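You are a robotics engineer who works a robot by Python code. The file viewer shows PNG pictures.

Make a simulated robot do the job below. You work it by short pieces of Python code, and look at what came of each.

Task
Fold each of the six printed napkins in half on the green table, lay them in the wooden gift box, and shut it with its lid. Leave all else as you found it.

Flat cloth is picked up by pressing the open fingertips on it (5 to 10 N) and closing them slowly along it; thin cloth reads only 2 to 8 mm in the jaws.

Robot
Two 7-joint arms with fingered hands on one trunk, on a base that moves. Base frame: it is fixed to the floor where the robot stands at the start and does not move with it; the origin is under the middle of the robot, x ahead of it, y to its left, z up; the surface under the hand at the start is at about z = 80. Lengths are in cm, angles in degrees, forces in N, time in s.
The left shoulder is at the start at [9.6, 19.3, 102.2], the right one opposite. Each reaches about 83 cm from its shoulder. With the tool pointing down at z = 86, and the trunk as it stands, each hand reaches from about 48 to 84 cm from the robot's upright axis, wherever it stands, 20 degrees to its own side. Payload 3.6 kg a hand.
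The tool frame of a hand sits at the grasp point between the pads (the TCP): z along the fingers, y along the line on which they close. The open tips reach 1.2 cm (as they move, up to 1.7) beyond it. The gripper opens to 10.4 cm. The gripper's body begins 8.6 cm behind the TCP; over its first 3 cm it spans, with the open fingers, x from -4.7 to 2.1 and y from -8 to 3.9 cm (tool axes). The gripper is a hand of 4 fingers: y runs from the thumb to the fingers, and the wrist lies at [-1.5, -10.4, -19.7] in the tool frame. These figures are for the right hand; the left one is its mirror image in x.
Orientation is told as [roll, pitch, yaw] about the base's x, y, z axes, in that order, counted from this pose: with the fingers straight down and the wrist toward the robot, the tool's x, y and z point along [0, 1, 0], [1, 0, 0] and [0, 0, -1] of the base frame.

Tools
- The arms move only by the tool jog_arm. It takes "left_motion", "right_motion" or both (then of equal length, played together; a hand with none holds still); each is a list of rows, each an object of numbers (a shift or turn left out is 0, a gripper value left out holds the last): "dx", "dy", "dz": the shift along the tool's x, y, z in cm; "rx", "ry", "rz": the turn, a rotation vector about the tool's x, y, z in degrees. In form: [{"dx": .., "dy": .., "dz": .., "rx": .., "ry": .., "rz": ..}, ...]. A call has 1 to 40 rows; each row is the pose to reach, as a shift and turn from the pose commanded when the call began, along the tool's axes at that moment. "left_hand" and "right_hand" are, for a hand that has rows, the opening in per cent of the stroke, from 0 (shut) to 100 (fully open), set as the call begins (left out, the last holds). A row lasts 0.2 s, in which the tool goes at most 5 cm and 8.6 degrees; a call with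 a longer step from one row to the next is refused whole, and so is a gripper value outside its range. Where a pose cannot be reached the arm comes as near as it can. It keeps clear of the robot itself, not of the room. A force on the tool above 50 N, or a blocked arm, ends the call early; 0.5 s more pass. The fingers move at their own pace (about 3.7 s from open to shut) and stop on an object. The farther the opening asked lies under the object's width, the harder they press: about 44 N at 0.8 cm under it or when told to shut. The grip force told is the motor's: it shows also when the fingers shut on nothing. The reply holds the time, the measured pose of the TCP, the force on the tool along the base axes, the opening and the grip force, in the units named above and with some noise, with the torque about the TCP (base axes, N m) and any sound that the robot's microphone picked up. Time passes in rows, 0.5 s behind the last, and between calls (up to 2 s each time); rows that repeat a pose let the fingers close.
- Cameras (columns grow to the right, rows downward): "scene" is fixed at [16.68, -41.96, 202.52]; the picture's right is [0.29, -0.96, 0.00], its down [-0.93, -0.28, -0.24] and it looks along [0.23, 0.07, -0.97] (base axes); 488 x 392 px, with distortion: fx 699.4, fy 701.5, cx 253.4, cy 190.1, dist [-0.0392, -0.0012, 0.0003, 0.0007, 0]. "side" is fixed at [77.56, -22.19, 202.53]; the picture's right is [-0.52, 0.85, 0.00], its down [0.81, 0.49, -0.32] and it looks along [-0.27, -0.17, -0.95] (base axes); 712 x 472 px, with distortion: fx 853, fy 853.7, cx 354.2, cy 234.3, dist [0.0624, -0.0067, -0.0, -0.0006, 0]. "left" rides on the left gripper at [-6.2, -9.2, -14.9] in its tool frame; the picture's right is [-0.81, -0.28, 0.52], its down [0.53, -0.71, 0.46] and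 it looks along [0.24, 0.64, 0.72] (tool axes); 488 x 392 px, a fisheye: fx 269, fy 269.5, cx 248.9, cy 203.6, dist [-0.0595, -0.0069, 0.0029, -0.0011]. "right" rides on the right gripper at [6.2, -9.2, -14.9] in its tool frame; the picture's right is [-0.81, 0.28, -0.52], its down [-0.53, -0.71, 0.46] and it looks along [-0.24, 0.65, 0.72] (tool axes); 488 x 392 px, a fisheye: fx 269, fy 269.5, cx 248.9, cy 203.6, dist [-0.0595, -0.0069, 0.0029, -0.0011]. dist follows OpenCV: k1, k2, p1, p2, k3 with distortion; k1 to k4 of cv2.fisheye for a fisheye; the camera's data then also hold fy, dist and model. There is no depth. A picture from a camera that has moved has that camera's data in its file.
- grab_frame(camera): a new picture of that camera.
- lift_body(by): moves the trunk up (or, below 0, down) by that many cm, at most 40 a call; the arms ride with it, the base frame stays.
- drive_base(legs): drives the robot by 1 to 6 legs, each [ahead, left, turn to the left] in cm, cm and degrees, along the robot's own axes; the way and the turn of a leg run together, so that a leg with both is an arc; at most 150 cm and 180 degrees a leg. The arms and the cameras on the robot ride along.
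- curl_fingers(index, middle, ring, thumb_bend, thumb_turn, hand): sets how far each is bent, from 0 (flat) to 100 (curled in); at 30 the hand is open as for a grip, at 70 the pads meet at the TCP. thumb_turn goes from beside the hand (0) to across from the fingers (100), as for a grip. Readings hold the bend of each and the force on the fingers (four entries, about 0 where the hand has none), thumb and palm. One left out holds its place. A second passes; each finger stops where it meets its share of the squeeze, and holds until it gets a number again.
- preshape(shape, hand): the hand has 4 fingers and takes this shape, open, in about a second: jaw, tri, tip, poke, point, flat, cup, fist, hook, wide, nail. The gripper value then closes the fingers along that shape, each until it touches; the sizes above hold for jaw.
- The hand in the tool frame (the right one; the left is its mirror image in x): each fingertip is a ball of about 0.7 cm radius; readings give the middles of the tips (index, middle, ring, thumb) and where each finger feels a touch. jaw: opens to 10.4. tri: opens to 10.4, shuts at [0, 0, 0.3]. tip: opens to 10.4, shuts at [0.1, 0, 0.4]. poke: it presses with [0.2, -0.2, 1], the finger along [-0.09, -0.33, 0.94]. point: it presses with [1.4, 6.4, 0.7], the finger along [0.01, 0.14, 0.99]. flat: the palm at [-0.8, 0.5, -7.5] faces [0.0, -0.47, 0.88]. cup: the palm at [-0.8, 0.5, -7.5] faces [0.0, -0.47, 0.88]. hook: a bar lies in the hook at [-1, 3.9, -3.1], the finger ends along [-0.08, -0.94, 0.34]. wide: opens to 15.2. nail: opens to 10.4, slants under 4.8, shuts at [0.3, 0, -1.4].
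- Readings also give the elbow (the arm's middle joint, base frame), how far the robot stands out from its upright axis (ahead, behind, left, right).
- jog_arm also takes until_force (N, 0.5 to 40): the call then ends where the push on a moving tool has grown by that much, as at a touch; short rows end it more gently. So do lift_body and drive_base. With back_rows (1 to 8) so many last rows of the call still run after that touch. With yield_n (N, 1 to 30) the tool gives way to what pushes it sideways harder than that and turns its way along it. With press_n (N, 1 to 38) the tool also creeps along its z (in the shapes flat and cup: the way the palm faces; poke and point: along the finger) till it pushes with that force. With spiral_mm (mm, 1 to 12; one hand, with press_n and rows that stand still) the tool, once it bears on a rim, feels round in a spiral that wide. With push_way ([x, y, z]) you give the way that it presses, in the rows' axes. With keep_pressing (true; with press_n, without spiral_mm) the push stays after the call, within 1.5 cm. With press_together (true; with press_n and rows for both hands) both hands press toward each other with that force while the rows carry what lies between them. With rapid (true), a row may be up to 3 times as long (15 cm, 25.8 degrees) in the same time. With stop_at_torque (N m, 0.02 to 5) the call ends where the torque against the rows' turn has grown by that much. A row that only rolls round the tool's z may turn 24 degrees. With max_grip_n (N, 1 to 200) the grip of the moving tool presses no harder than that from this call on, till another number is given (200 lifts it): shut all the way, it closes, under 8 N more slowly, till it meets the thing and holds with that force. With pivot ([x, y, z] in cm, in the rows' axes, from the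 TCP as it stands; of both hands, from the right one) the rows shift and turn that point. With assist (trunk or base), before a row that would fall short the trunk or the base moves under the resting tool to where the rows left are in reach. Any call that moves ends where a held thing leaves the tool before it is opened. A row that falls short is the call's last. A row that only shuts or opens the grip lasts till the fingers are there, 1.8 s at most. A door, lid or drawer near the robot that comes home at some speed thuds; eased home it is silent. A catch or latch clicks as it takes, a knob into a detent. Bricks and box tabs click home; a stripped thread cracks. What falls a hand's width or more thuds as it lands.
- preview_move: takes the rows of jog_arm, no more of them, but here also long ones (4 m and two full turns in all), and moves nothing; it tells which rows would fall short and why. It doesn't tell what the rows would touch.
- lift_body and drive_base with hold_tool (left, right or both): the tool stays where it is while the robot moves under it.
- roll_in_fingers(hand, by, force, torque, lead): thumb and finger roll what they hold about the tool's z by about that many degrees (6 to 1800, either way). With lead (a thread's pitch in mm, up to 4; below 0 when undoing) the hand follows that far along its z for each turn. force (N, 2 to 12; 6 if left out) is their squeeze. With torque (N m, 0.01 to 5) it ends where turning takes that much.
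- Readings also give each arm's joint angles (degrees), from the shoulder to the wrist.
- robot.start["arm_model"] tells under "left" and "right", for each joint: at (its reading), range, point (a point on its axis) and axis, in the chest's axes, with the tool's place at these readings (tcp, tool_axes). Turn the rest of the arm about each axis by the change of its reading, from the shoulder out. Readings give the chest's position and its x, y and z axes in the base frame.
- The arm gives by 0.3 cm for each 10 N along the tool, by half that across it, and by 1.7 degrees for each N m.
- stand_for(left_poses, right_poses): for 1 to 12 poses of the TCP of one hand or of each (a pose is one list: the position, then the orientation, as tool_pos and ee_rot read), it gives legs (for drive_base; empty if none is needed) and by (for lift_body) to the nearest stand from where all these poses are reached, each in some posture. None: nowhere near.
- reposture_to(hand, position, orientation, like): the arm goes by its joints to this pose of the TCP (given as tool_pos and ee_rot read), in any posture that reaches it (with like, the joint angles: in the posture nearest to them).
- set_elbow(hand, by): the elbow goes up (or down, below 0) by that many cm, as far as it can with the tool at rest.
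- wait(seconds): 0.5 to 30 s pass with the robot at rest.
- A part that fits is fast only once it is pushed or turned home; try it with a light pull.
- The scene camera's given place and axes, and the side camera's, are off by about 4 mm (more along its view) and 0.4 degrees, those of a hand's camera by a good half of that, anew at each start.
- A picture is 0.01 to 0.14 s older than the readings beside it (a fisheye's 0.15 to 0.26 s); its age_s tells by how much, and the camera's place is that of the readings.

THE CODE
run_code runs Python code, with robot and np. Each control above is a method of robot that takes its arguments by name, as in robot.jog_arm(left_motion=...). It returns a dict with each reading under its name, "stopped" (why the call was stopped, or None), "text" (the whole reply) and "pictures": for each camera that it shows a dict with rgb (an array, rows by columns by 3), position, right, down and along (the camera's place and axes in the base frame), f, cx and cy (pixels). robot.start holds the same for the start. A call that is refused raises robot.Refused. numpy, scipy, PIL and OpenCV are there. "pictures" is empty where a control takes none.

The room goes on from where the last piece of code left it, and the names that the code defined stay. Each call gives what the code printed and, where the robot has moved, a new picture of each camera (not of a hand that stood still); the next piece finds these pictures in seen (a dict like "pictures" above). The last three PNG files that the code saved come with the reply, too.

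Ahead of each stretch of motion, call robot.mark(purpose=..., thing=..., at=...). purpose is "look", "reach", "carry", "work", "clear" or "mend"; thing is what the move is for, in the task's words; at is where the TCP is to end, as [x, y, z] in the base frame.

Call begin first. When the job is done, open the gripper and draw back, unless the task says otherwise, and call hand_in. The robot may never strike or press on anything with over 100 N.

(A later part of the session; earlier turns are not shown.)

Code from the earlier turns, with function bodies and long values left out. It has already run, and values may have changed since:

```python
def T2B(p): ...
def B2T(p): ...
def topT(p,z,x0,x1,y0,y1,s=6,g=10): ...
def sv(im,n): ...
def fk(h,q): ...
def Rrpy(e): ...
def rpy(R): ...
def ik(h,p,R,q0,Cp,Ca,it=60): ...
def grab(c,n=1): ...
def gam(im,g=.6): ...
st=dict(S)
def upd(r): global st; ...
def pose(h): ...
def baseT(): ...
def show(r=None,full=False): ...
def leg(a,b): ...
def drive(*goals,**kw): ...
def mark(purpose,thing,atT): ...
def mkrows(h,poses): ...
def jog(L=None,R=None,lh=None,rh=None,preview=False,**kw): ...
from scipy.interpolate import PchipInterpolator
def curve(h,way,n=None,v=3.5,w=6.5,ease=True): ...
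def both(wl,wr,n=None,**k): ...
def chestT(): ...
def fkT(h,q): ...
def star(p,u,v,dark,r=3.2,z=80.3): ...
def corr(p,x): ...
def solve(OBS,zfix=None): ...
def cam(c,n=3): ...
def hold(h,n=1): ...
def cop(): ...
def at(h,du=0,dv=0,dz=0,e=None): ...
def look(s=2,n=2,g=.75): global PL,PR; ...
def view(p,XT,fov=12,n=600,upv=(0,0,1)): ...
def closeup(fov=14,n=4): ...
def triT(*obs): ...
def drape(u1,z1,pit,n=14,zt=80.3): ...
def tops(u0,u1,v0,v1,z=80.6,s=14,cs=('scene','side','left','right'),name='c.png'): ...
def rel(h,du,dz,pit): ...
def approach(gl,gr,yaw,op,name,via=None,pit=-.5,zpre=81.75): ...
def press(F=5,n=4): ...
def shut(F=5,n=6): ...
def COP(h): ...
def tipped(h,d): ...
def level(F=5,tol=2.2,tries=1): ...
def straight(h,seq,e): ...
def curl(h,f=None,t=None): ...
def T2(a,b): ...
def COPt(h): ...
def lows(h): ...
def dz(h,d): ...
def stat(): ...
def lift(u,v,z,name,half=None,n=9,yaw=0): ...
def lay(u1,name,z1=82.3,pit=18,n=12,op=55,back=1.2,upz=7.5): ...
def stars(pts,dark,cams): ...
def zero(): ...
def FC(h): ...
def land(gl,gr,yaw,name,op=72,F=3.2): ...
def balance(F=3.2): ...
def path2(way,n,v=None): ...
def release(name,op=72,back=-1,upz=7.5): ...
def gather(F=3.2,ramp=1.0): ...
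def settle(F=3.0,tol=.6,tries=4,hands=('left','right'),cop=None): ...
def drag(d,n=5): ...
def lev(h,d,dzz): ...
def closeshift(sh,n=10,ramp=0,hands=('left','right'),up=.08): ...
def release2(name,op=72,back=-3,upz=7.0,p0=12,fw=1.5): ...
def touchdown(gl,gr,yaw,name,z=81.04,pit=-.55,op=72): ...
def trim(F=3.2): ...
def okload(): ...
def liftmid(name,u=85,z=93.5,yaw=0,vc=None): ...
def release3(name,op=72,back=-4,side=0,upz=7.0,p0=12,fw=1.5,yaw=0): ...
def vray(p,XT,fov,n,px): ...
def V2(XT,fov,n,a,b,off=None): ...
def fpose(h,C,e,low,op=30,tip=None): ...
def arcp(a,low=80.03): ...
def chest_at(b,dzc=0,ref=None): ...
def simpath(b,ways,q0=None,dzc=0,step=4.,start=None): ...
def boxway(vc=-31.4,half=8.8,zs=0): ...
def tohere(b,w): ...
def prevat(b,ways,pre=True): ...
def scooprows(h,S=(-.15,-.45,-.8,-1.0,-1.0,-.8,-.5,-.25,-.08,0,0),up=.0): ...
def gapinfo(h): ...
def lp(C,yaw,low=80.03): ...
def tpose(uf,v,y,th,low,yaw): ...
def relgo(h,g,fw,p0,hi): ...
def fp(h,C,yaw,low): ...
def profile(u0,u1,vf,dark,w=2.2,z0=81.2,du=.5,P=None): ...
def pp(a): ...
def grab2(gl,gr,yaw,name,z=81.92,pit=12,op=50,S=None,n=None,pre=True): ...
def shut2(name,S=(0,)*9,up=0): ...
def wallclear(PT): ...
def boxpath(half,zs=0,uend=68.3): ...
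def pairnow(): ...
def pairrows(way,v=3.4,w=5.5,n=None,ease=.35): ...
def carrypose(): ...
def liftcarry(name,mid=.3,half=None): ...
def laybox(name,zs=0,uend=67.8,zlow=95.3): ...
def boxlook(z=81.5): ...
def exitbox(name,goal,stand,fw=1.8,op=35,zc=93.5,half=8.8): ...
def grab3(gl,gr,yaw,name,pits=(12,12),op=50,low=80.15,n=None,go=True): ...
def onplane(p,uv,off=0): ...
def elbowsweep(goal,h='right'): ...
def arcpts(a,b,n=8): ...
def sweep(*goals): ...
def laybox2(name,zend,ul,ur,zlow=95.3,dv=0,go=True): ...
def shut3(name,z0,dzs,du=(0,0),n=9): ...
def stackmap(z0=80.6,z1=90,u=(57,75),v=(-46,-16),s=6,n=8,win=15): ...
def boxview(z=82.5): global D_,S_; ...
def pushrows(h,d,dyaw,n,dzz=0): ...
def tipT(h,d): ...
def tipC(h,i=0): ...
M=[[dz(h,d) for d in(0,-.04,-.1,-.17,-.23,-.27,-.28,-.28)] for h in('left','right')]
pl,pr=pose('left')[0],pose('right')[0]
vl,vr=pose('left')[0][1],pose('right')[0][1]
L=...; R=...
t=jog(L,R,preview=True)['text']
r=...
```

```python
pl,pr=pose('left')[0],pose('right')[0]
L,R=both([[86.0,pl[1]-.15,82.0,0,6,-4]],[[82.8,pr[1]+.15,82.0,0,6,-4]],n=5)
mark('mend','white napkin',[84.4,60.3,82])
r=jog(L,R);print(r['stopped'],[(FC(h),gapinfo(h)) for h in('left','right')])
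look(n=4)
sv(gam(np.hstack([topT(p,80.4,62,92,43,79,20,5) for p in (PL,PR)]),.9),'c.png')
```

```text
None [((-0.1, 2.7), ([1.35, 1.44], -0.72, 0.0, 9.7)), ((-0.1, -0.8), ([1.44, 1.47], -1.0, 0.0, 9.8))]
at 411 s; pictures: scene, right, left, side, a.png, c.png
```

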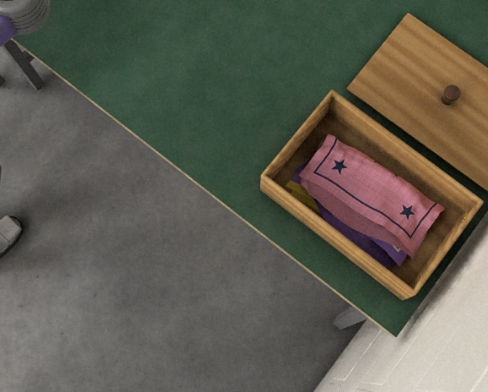

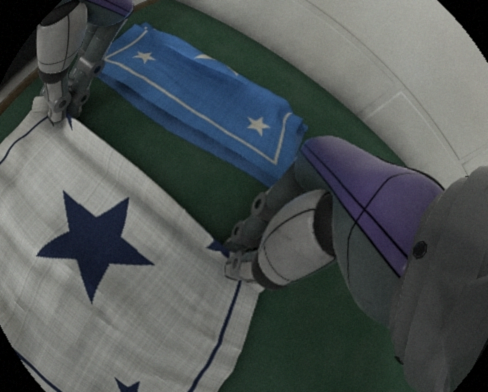

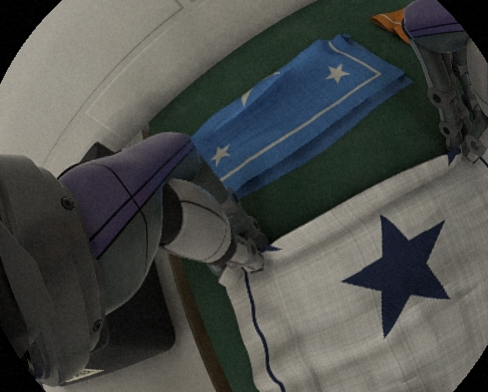

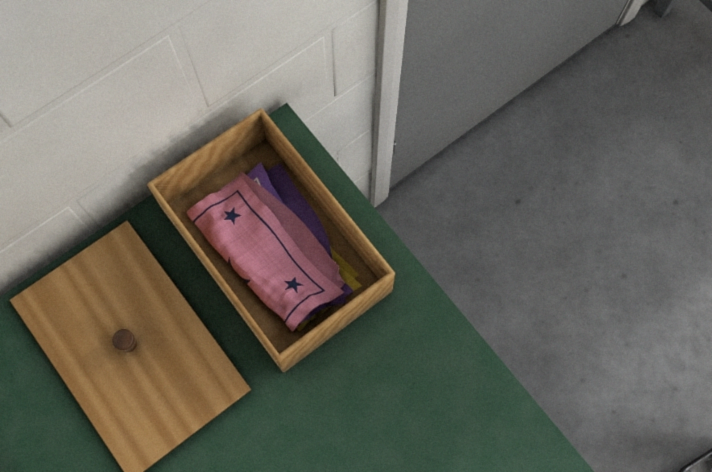

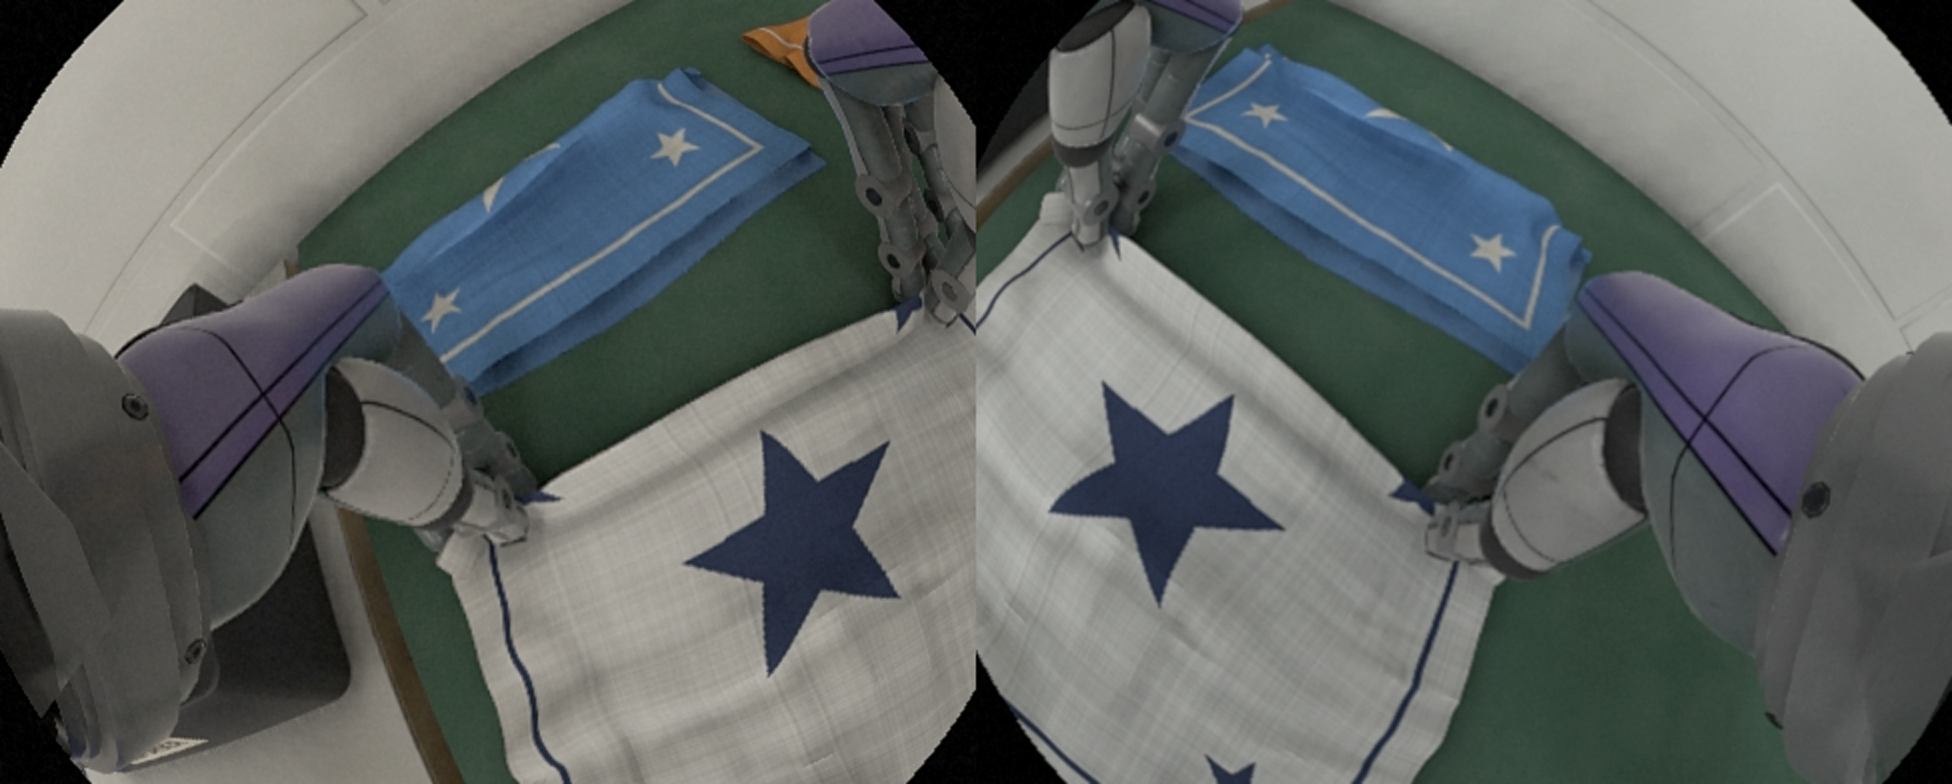

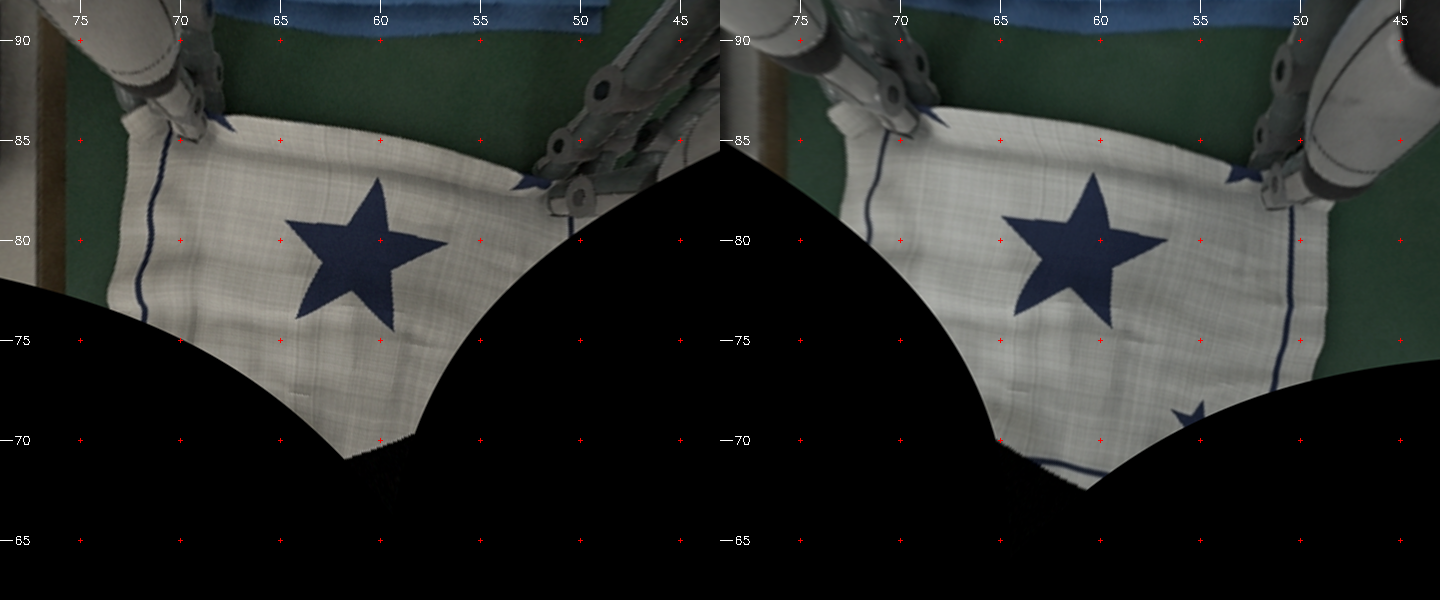

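```python
M=[]
for h,g,fw in(('left',[80.4,69.5],1.5),('right',[78.0,52.3],2.6)):
    p,R=pose(h);e=rpy(R)
    pre=[(p+[a*fw,0,b],Rrpy(e+[0,c,0])) for a,b,c in((.08,0,-.5),(.3,0,-2),(.62,.1,-4),(.88,.5,-6),(1,1.6,-7))]
    W=np.array([np.r_[pre[-1][0],rpy(pre[-1][1])],np.r_[p+[fw*.7,0,4.3],0,-1,-5],np.r_[(p[:2]+g)/2,87.3,0,-.5,-7],np.r_[g,86.5,0,-.5,-8]])
    f=PchipInterpolator([0,1.4,3,5],W)
    M.append(pre+[(x[:3],Rrpy(x[3:])) for x in f(np.arange(1,6))])
t=jog(*M,preview=True)['text'];print(t[:30])
if t.startswith('every'):
    mark('mend','white napkin',[79.2,60.9,86.5])
    r=jog(*M,lh=45,rh=45,max_grip_n=10);print(r['stopped'])
    look(n=6)
    sv(gam(np.hstack([topT(p,80.4,62,92,43,79,20,5) for p in (PL,PR)]),.9),'c.png')
```

```text
every row is in reach
left fin
None
at 414 s; pictures: scene, right, left, side, a.png, c.png
```

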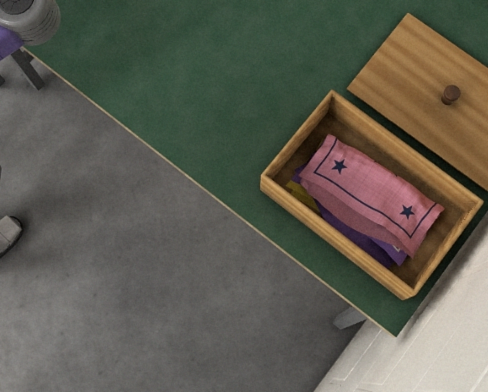

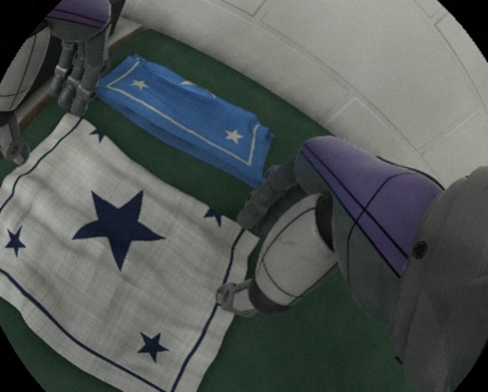

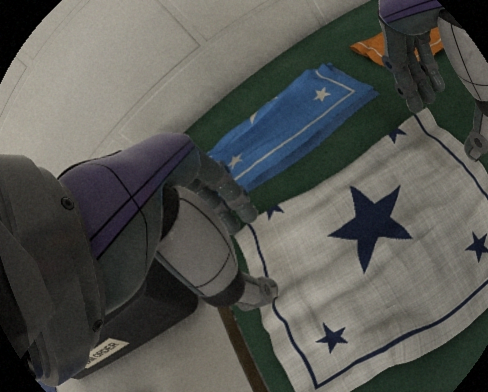

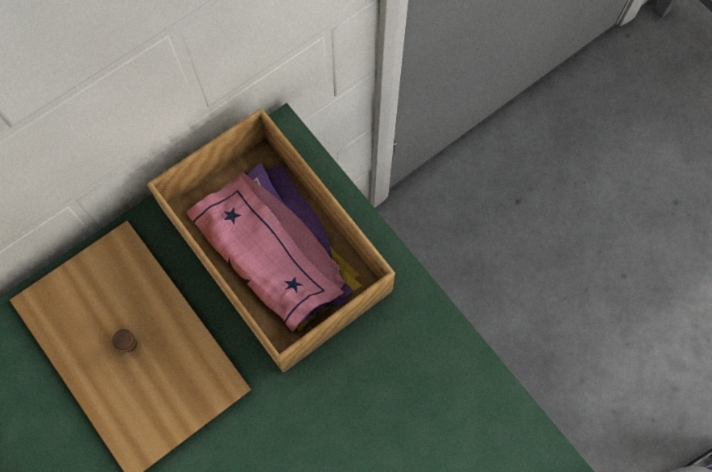

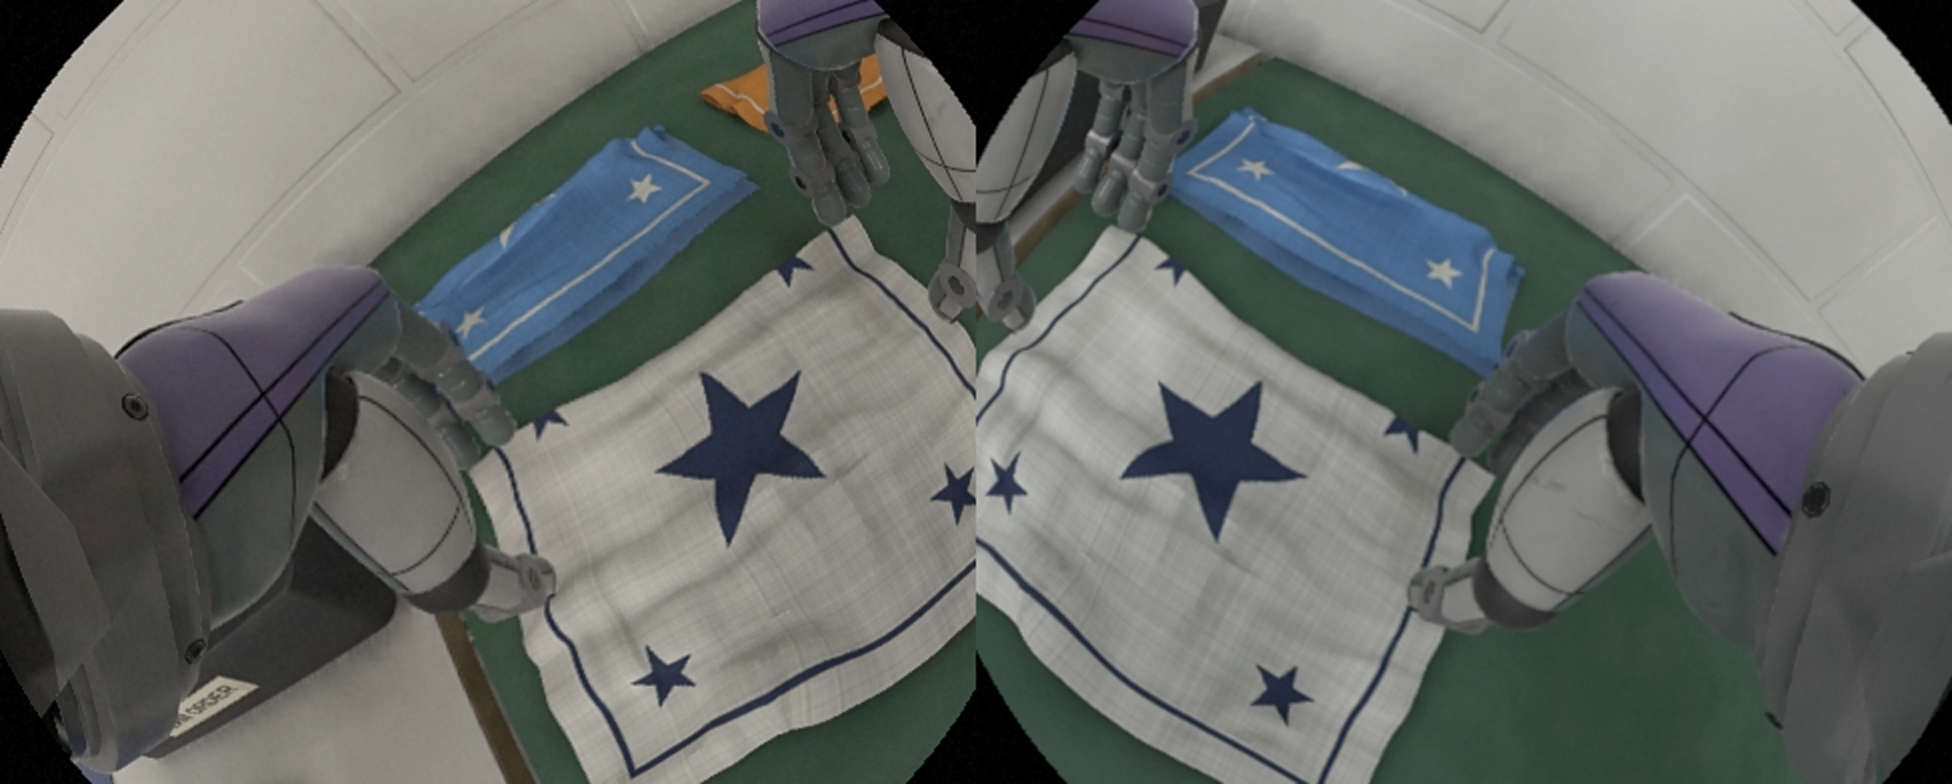

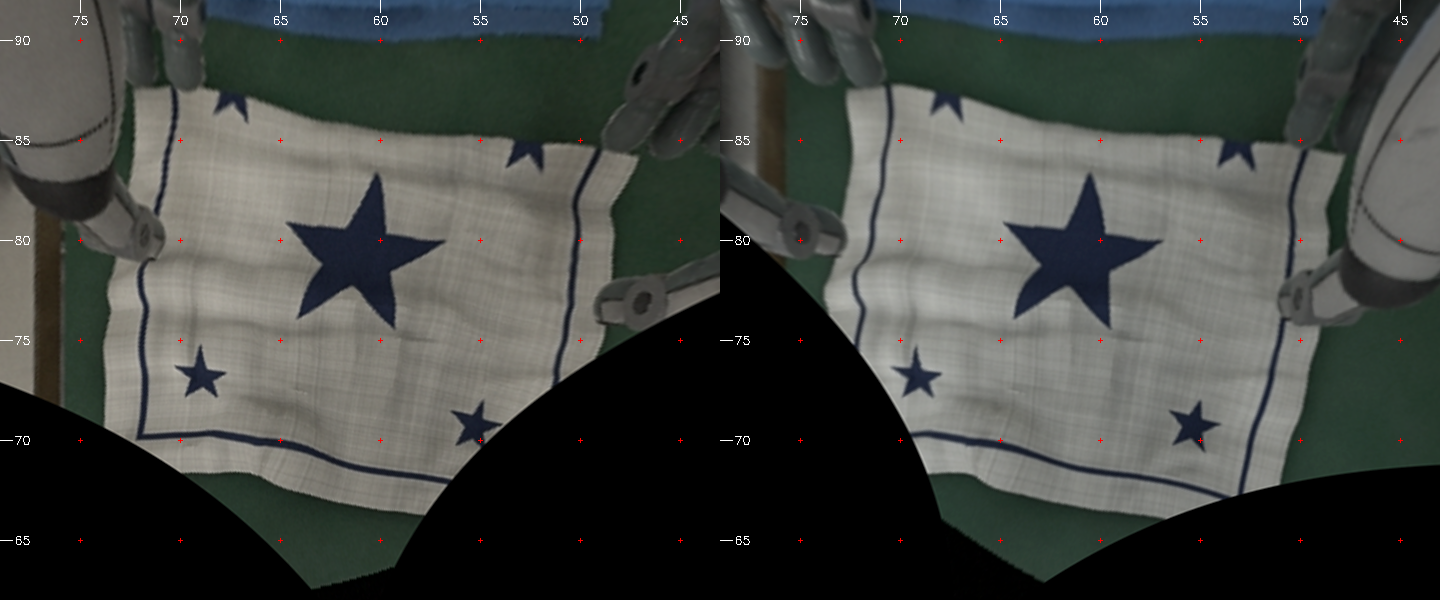

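```python
def touch2(gl,gr,yaw,name,z,pit,op,purpose='reach'):
    zero();mark(purpose,name,[(gl[0]+gr[0])/2,(gl[1]+gr[1])/2,z])
    L,R=both([[*gl,z+.66,0,pit,yaw]],[[*gr,z+.66,0,pit,yaw]])
    L+=[(np.r_[gl,zz],Rrpy([0,pit,yaw])) for zz in(z+.26,z)];R+=[(np.r_[gr,zz],Rrpy([0,pit,yaw])) for zz in(z+.26,z)]
    r=jog(L,R,lh=op,rh=op,max_grip_n=10)
    print(r['stopped'],[(pose(h)[0].round(2),rpy(pose(h)[1]).round(1),FC(h),lows(h)) for h in('left','right')]);return r
r=touch2([80.1,69.6],[77.3,52.4],-9.3,'white napkin',81.07,-1.0,48,'mend')
for h in('left','right'): print(h,np.array(st[h+'_fingertips']).round(2).tolist(),st[h+'_finger forces'])
closeup(16)
```

```text
None [(array([80.12, 69.6 , 81.25]), array([-0.1, -1. , -9.3]), (3.8, -3.5), array([80.19, 80.19, 80.6 , 80.2 ])), (array([77.32, 52.42, 81.26]), array([ 0.4, -0.9, -9. ]), (3.9, -3.6), array([80.28, 80.13, 80.6 , 80.27]))]
left [[-0.6, 3.21, 0.42], [1.1, 3.19, 0.41], [2.71, 3.26, 0.0], [-0.02, -3.34, 0.29]] [0.0, 0.0, 0.0, 0.0, 0.0, 0.1]
right [[0.63, 3.16, 0.33], [-1.14, 3.14, 0.47], [-2.74, 3.28, -0.01], [-0.03, -3.35, 0.24]] [0.1, 0.0, 0.0, 0.1, 0.1, 0.1]
at 415 s; pictures: scene, right, left, side, a.png, b.png
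```

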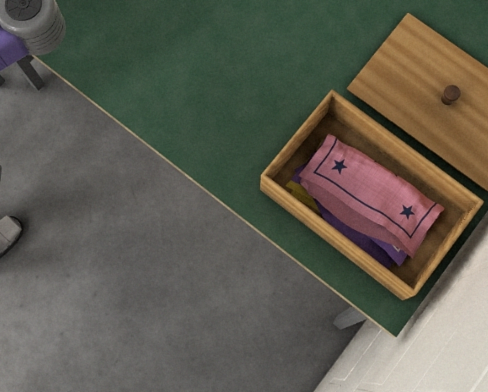

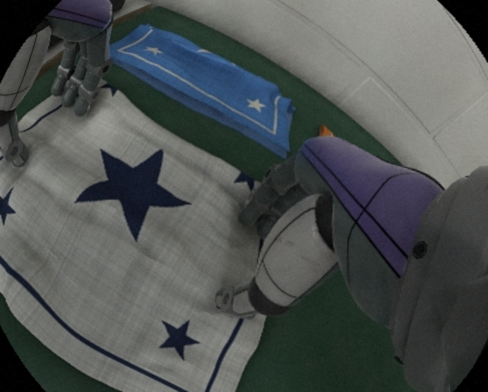

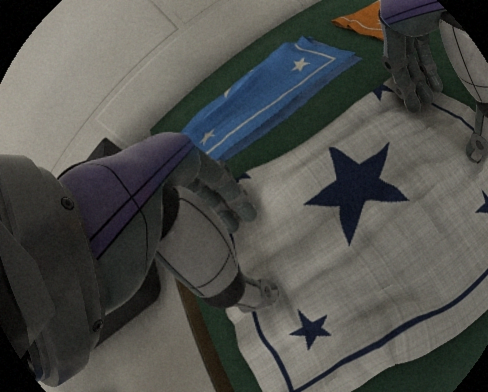

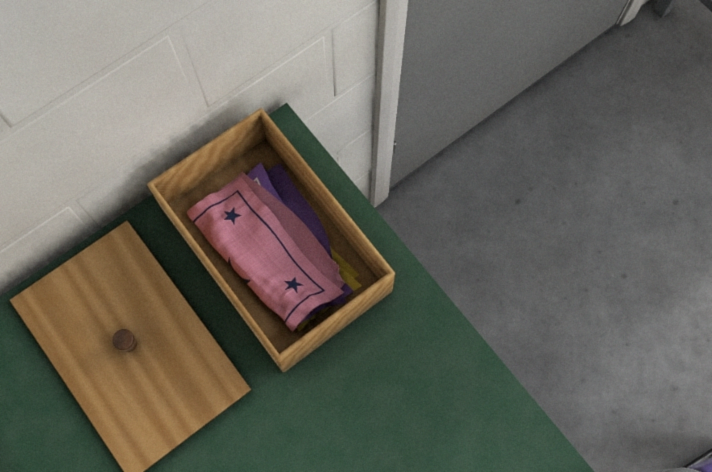

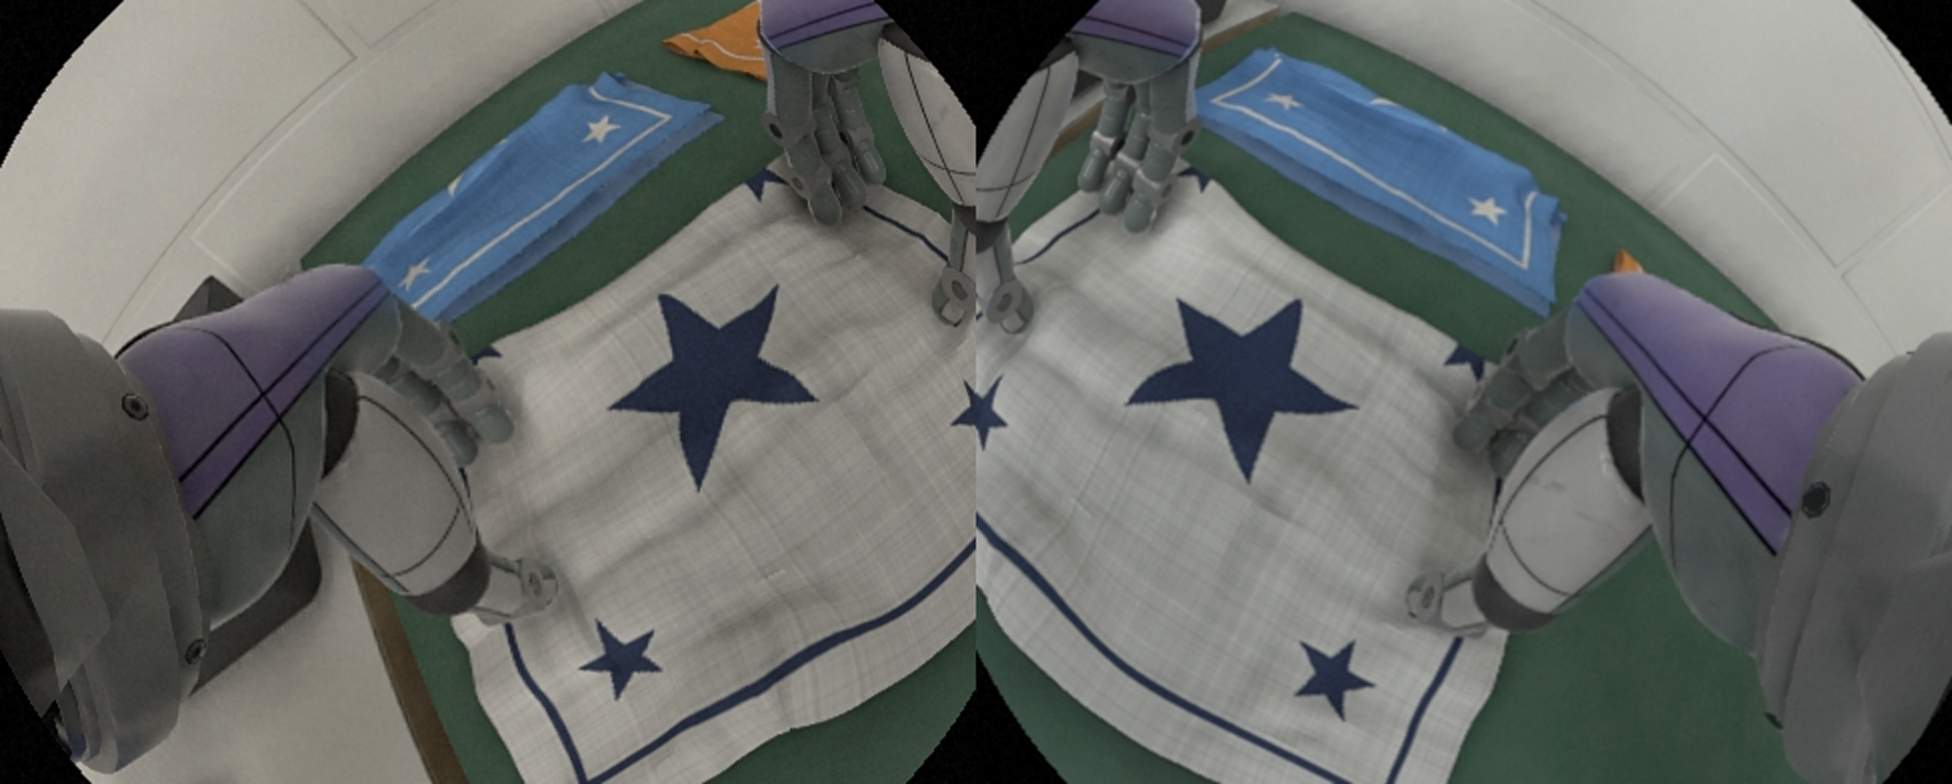

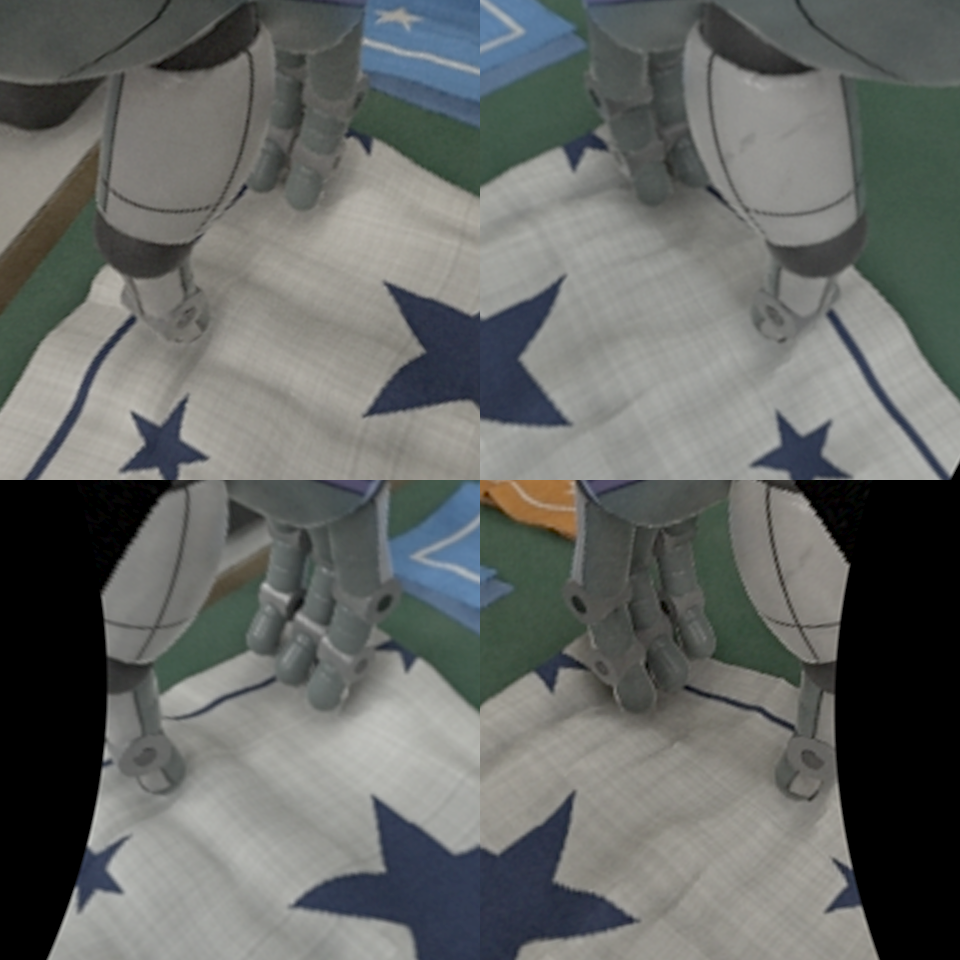

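```python
r=jog([lev('left',1.0,-.02)],[lev('right',1.0,-.02)])
print([(pose(h)[0].round(2),rpy(pose(h)[1])[1].round(1),FC(h),lows(h),st[h+'_finger forces']) for h in('left','right')])
```

```text
[(array([80.09, 69.6 , 81.28]), np.float64(0.1), (3.7, 1.0), array([80.16, 80.16, 80.56, 80.19]), [0.0, 0.1, 0.0, 0.0, 0.0, 0.1]), (array([77.32, 52.44, 81.22]), np.float64(0.0), (3.9, 2.8), array([80.19, 80.09, 80.52, 80.28]), [0.0, 0.1, 0.0, 0.0, 0.0, 0.0])]
at 416 s; pictures: scene, side
```

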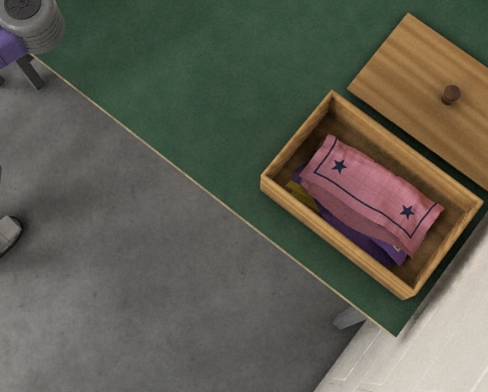

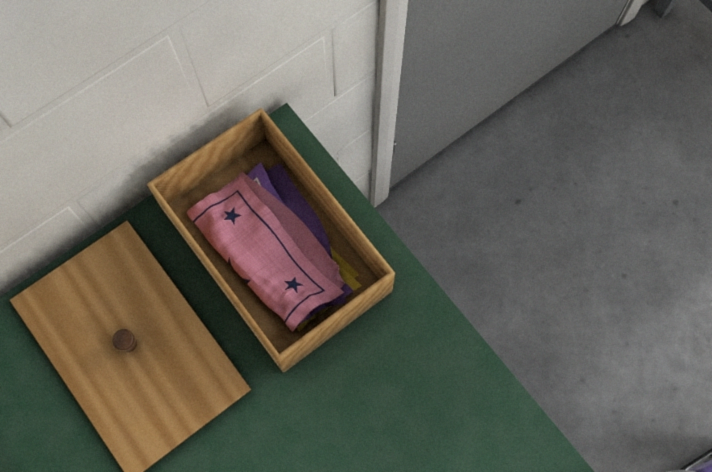

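```python
PL0,PR0=PL,PR
mark('mend','white napkin',(pose('left')[0]+pose('right')[0])/2)
gather(3.2,0)
print([(FC(h),gapinfo(h)) for h in('left','right')])
closeup(16)
sv(gam(np.vstack([np.hstack([topT(p,80.4,64,90,43,79,20,5) for p in q]) for q in((PL0,PR0),(PL,PR))]),.9),'c.png')
```

```text
None [[[-0.65, 0.69, 0.3], [1.07, 2.72, 0.35], [2.75, -0.04, 0.02], [-0.02, -0.43, 0.38]], [[0.68, 0.14, 0.46], [-1.07, -0.01, 0.5], [-2.73, -0.09, 0.06], [-0.21, -0.99, 0.51]]] [(3.8, 2.1), (6.1, -1.8)]
None [[[-0.59, 0.57, 0.44], [1.09, 2.06, 0.22], [2.83, 0.95, -0.02], [0.25, 0.03, 0.17]], [[0.61, 0.02, 0.28], [-1.2, -0.27, 0.31], [-2.73, -0.09, 0.06], [-0.17, -0.57, 0.26]]] [(0.46, 9.9), (0.0, 9.9)]
[((2.5, -0.6), ([1.03, 2.2], 0.03, 0.46, 9.9)), ((2.2, -0.8), ([0.98, 1.07], -0.57, 0.0, 9.9))]
at 420 s; pictures: scene, right, left, side, a.png, b.png, c.png
```

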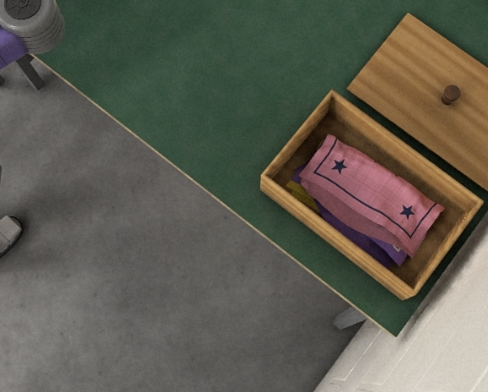

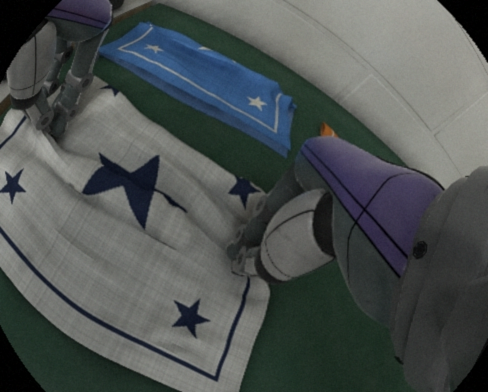

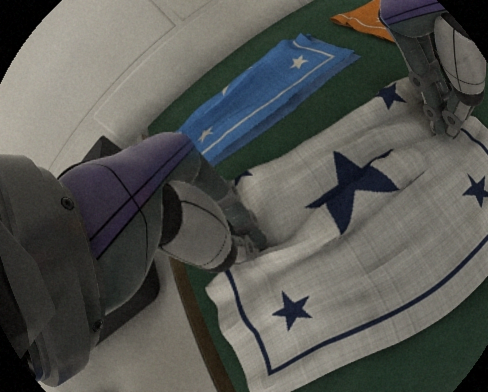

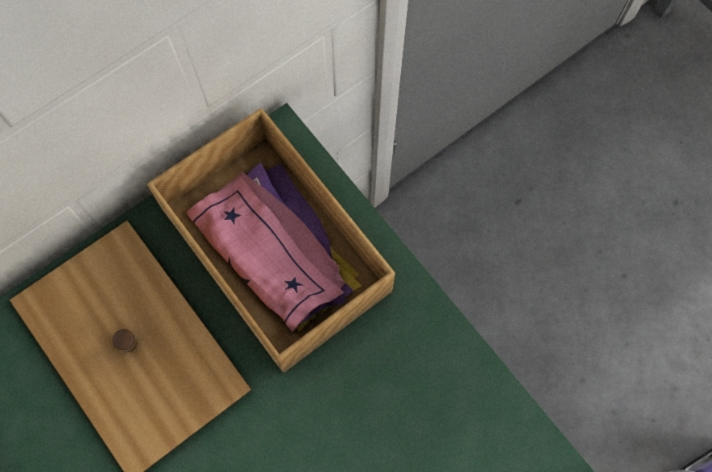

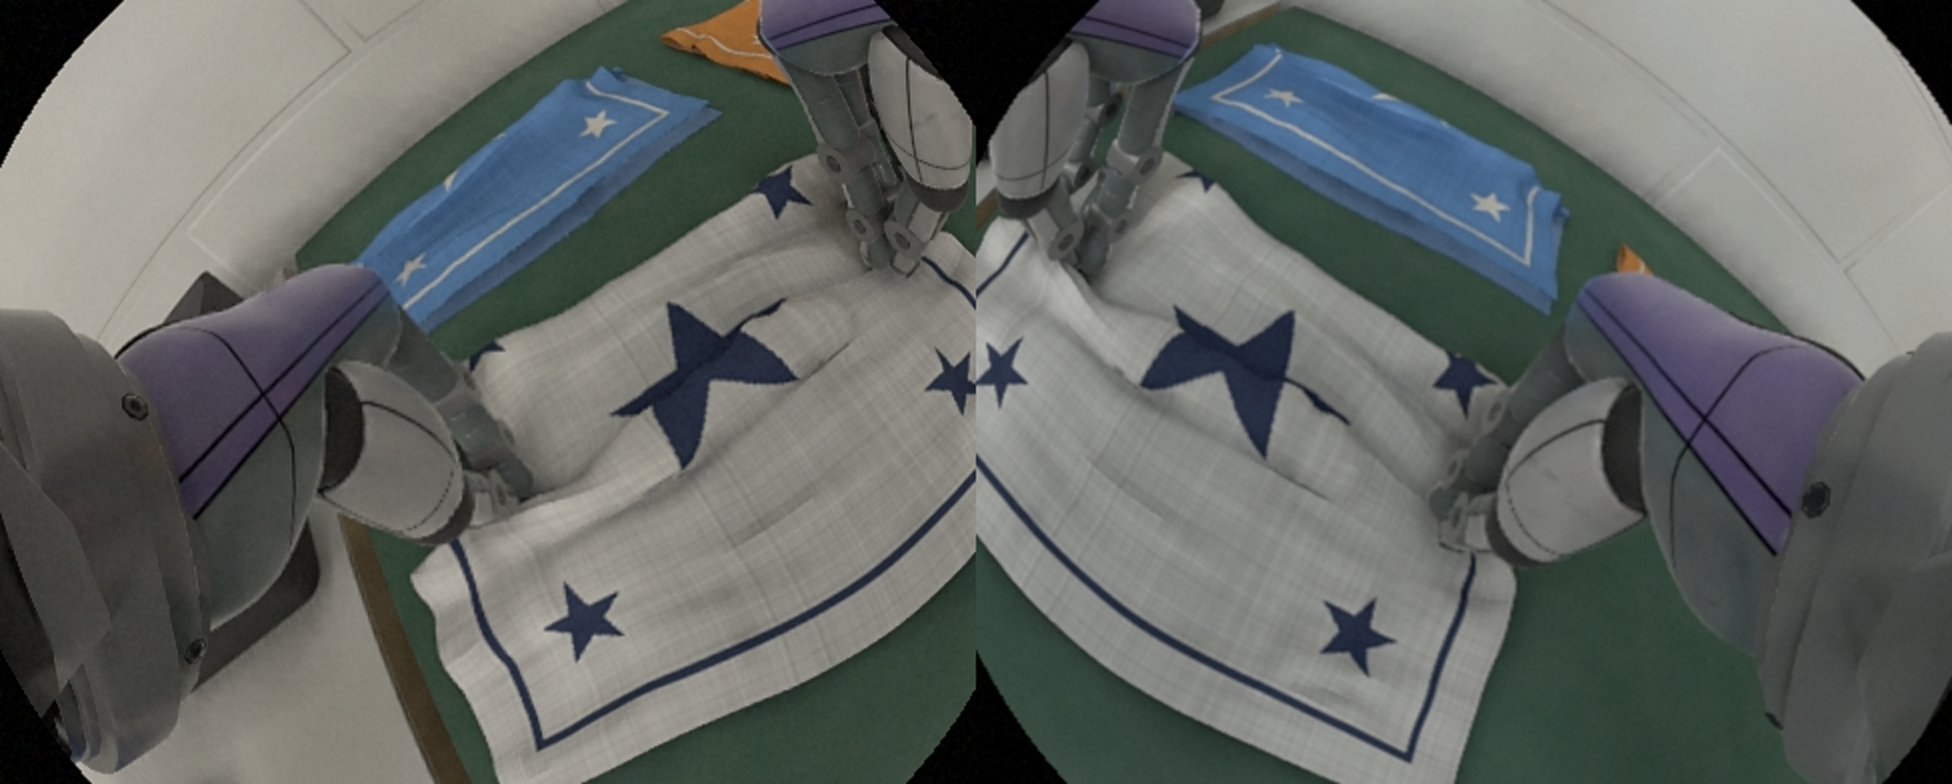

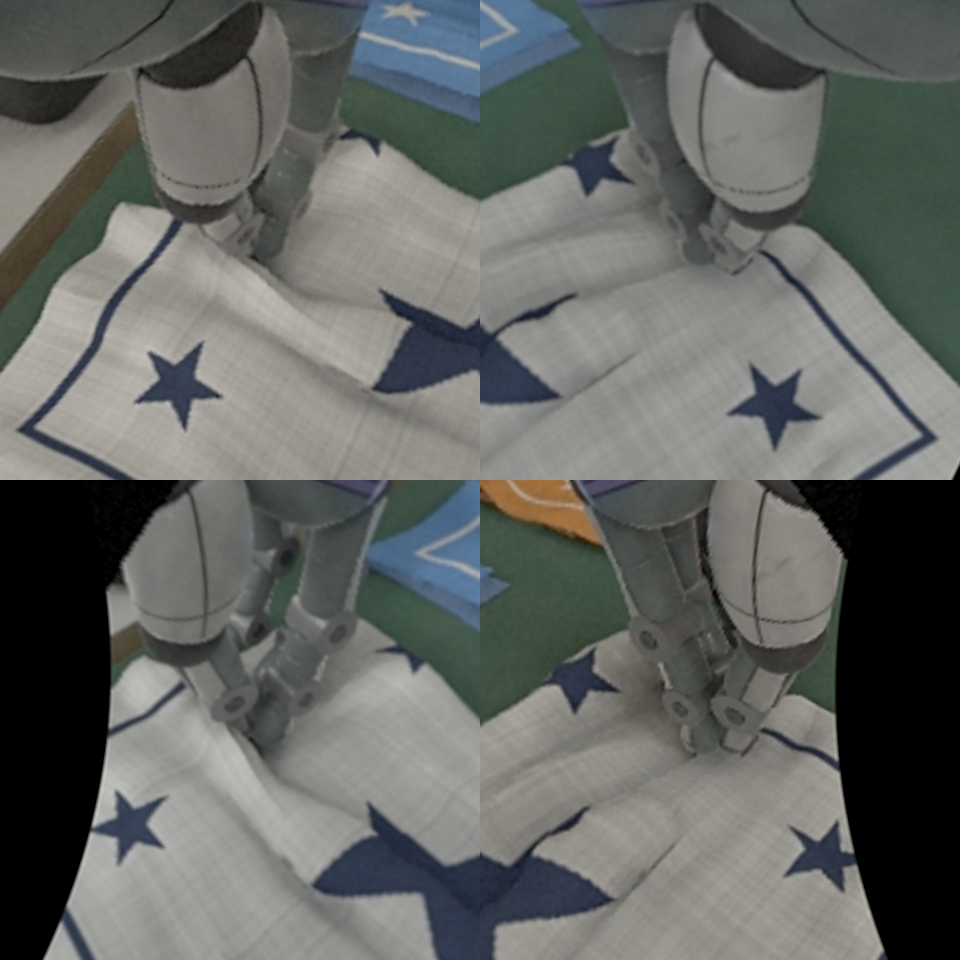

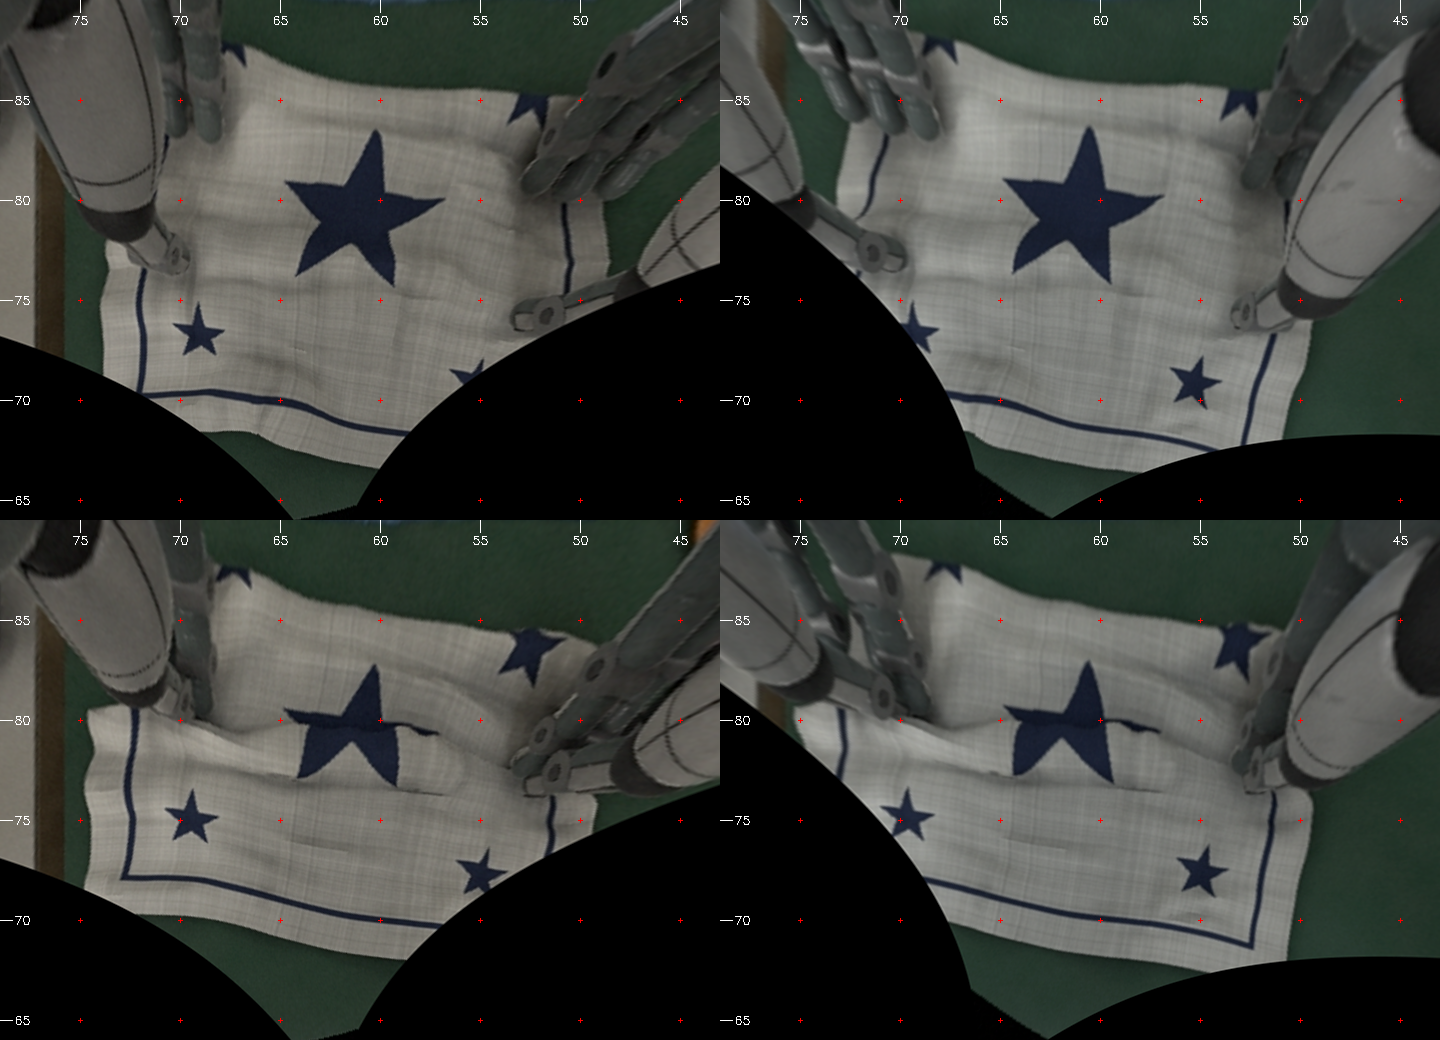

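```python
M=[]
for h,g in(('left',[80.6,69.7]),('right',[77.7,52.5])):
    p,R=pose(h);rows=[]
    for k,z in zip((0,0,.1,.3,.5,.7,.9,1,1,1,1,1,1),(81.6,82.3,82.9,83.2,83.3,83.3,83.2,83.0,82.6,82.1,81.6,81.25,81.02)):
        rows.append((np.r_[p[:2]+(np.array(g)-p[:2])*k,z-.12*(z>82)],Rrpy([0,-.45,-9.3])))
    M.append(rows)
mark('mend','white napkin',[79.1,61.1,81.1])
r=jog(*M,lh=68,rh=68,max_grip_n=10)
print(r['stopped'],[(pose(h)[0].round(2),rpy(pose(h)[1]).round(1),FC(h),lows(h)) for h in('left','right')])
closeup(16)
sv(gam(np.hstack([topT(p,80.4,64,90,43,79,20,5) for p in (PL,PR)]),.9),'c.png')
```

```text
None [(array([80.66, 69.66, 81.3 ]), array([ 0.3, -0.6, -9.3]), (7.1, -0.5), array([80.21, 80.31, 80.62, 80.17])), (array([77.72, 52.47, 81.23]), array([-0.1, -1. , -9.4]), (5.1, 0.9), array([80.3 , 80.16, 80.55, 80.15]))]
at 423 s; pictures: scene, right, left, side, a.png, b.png, c.png
```

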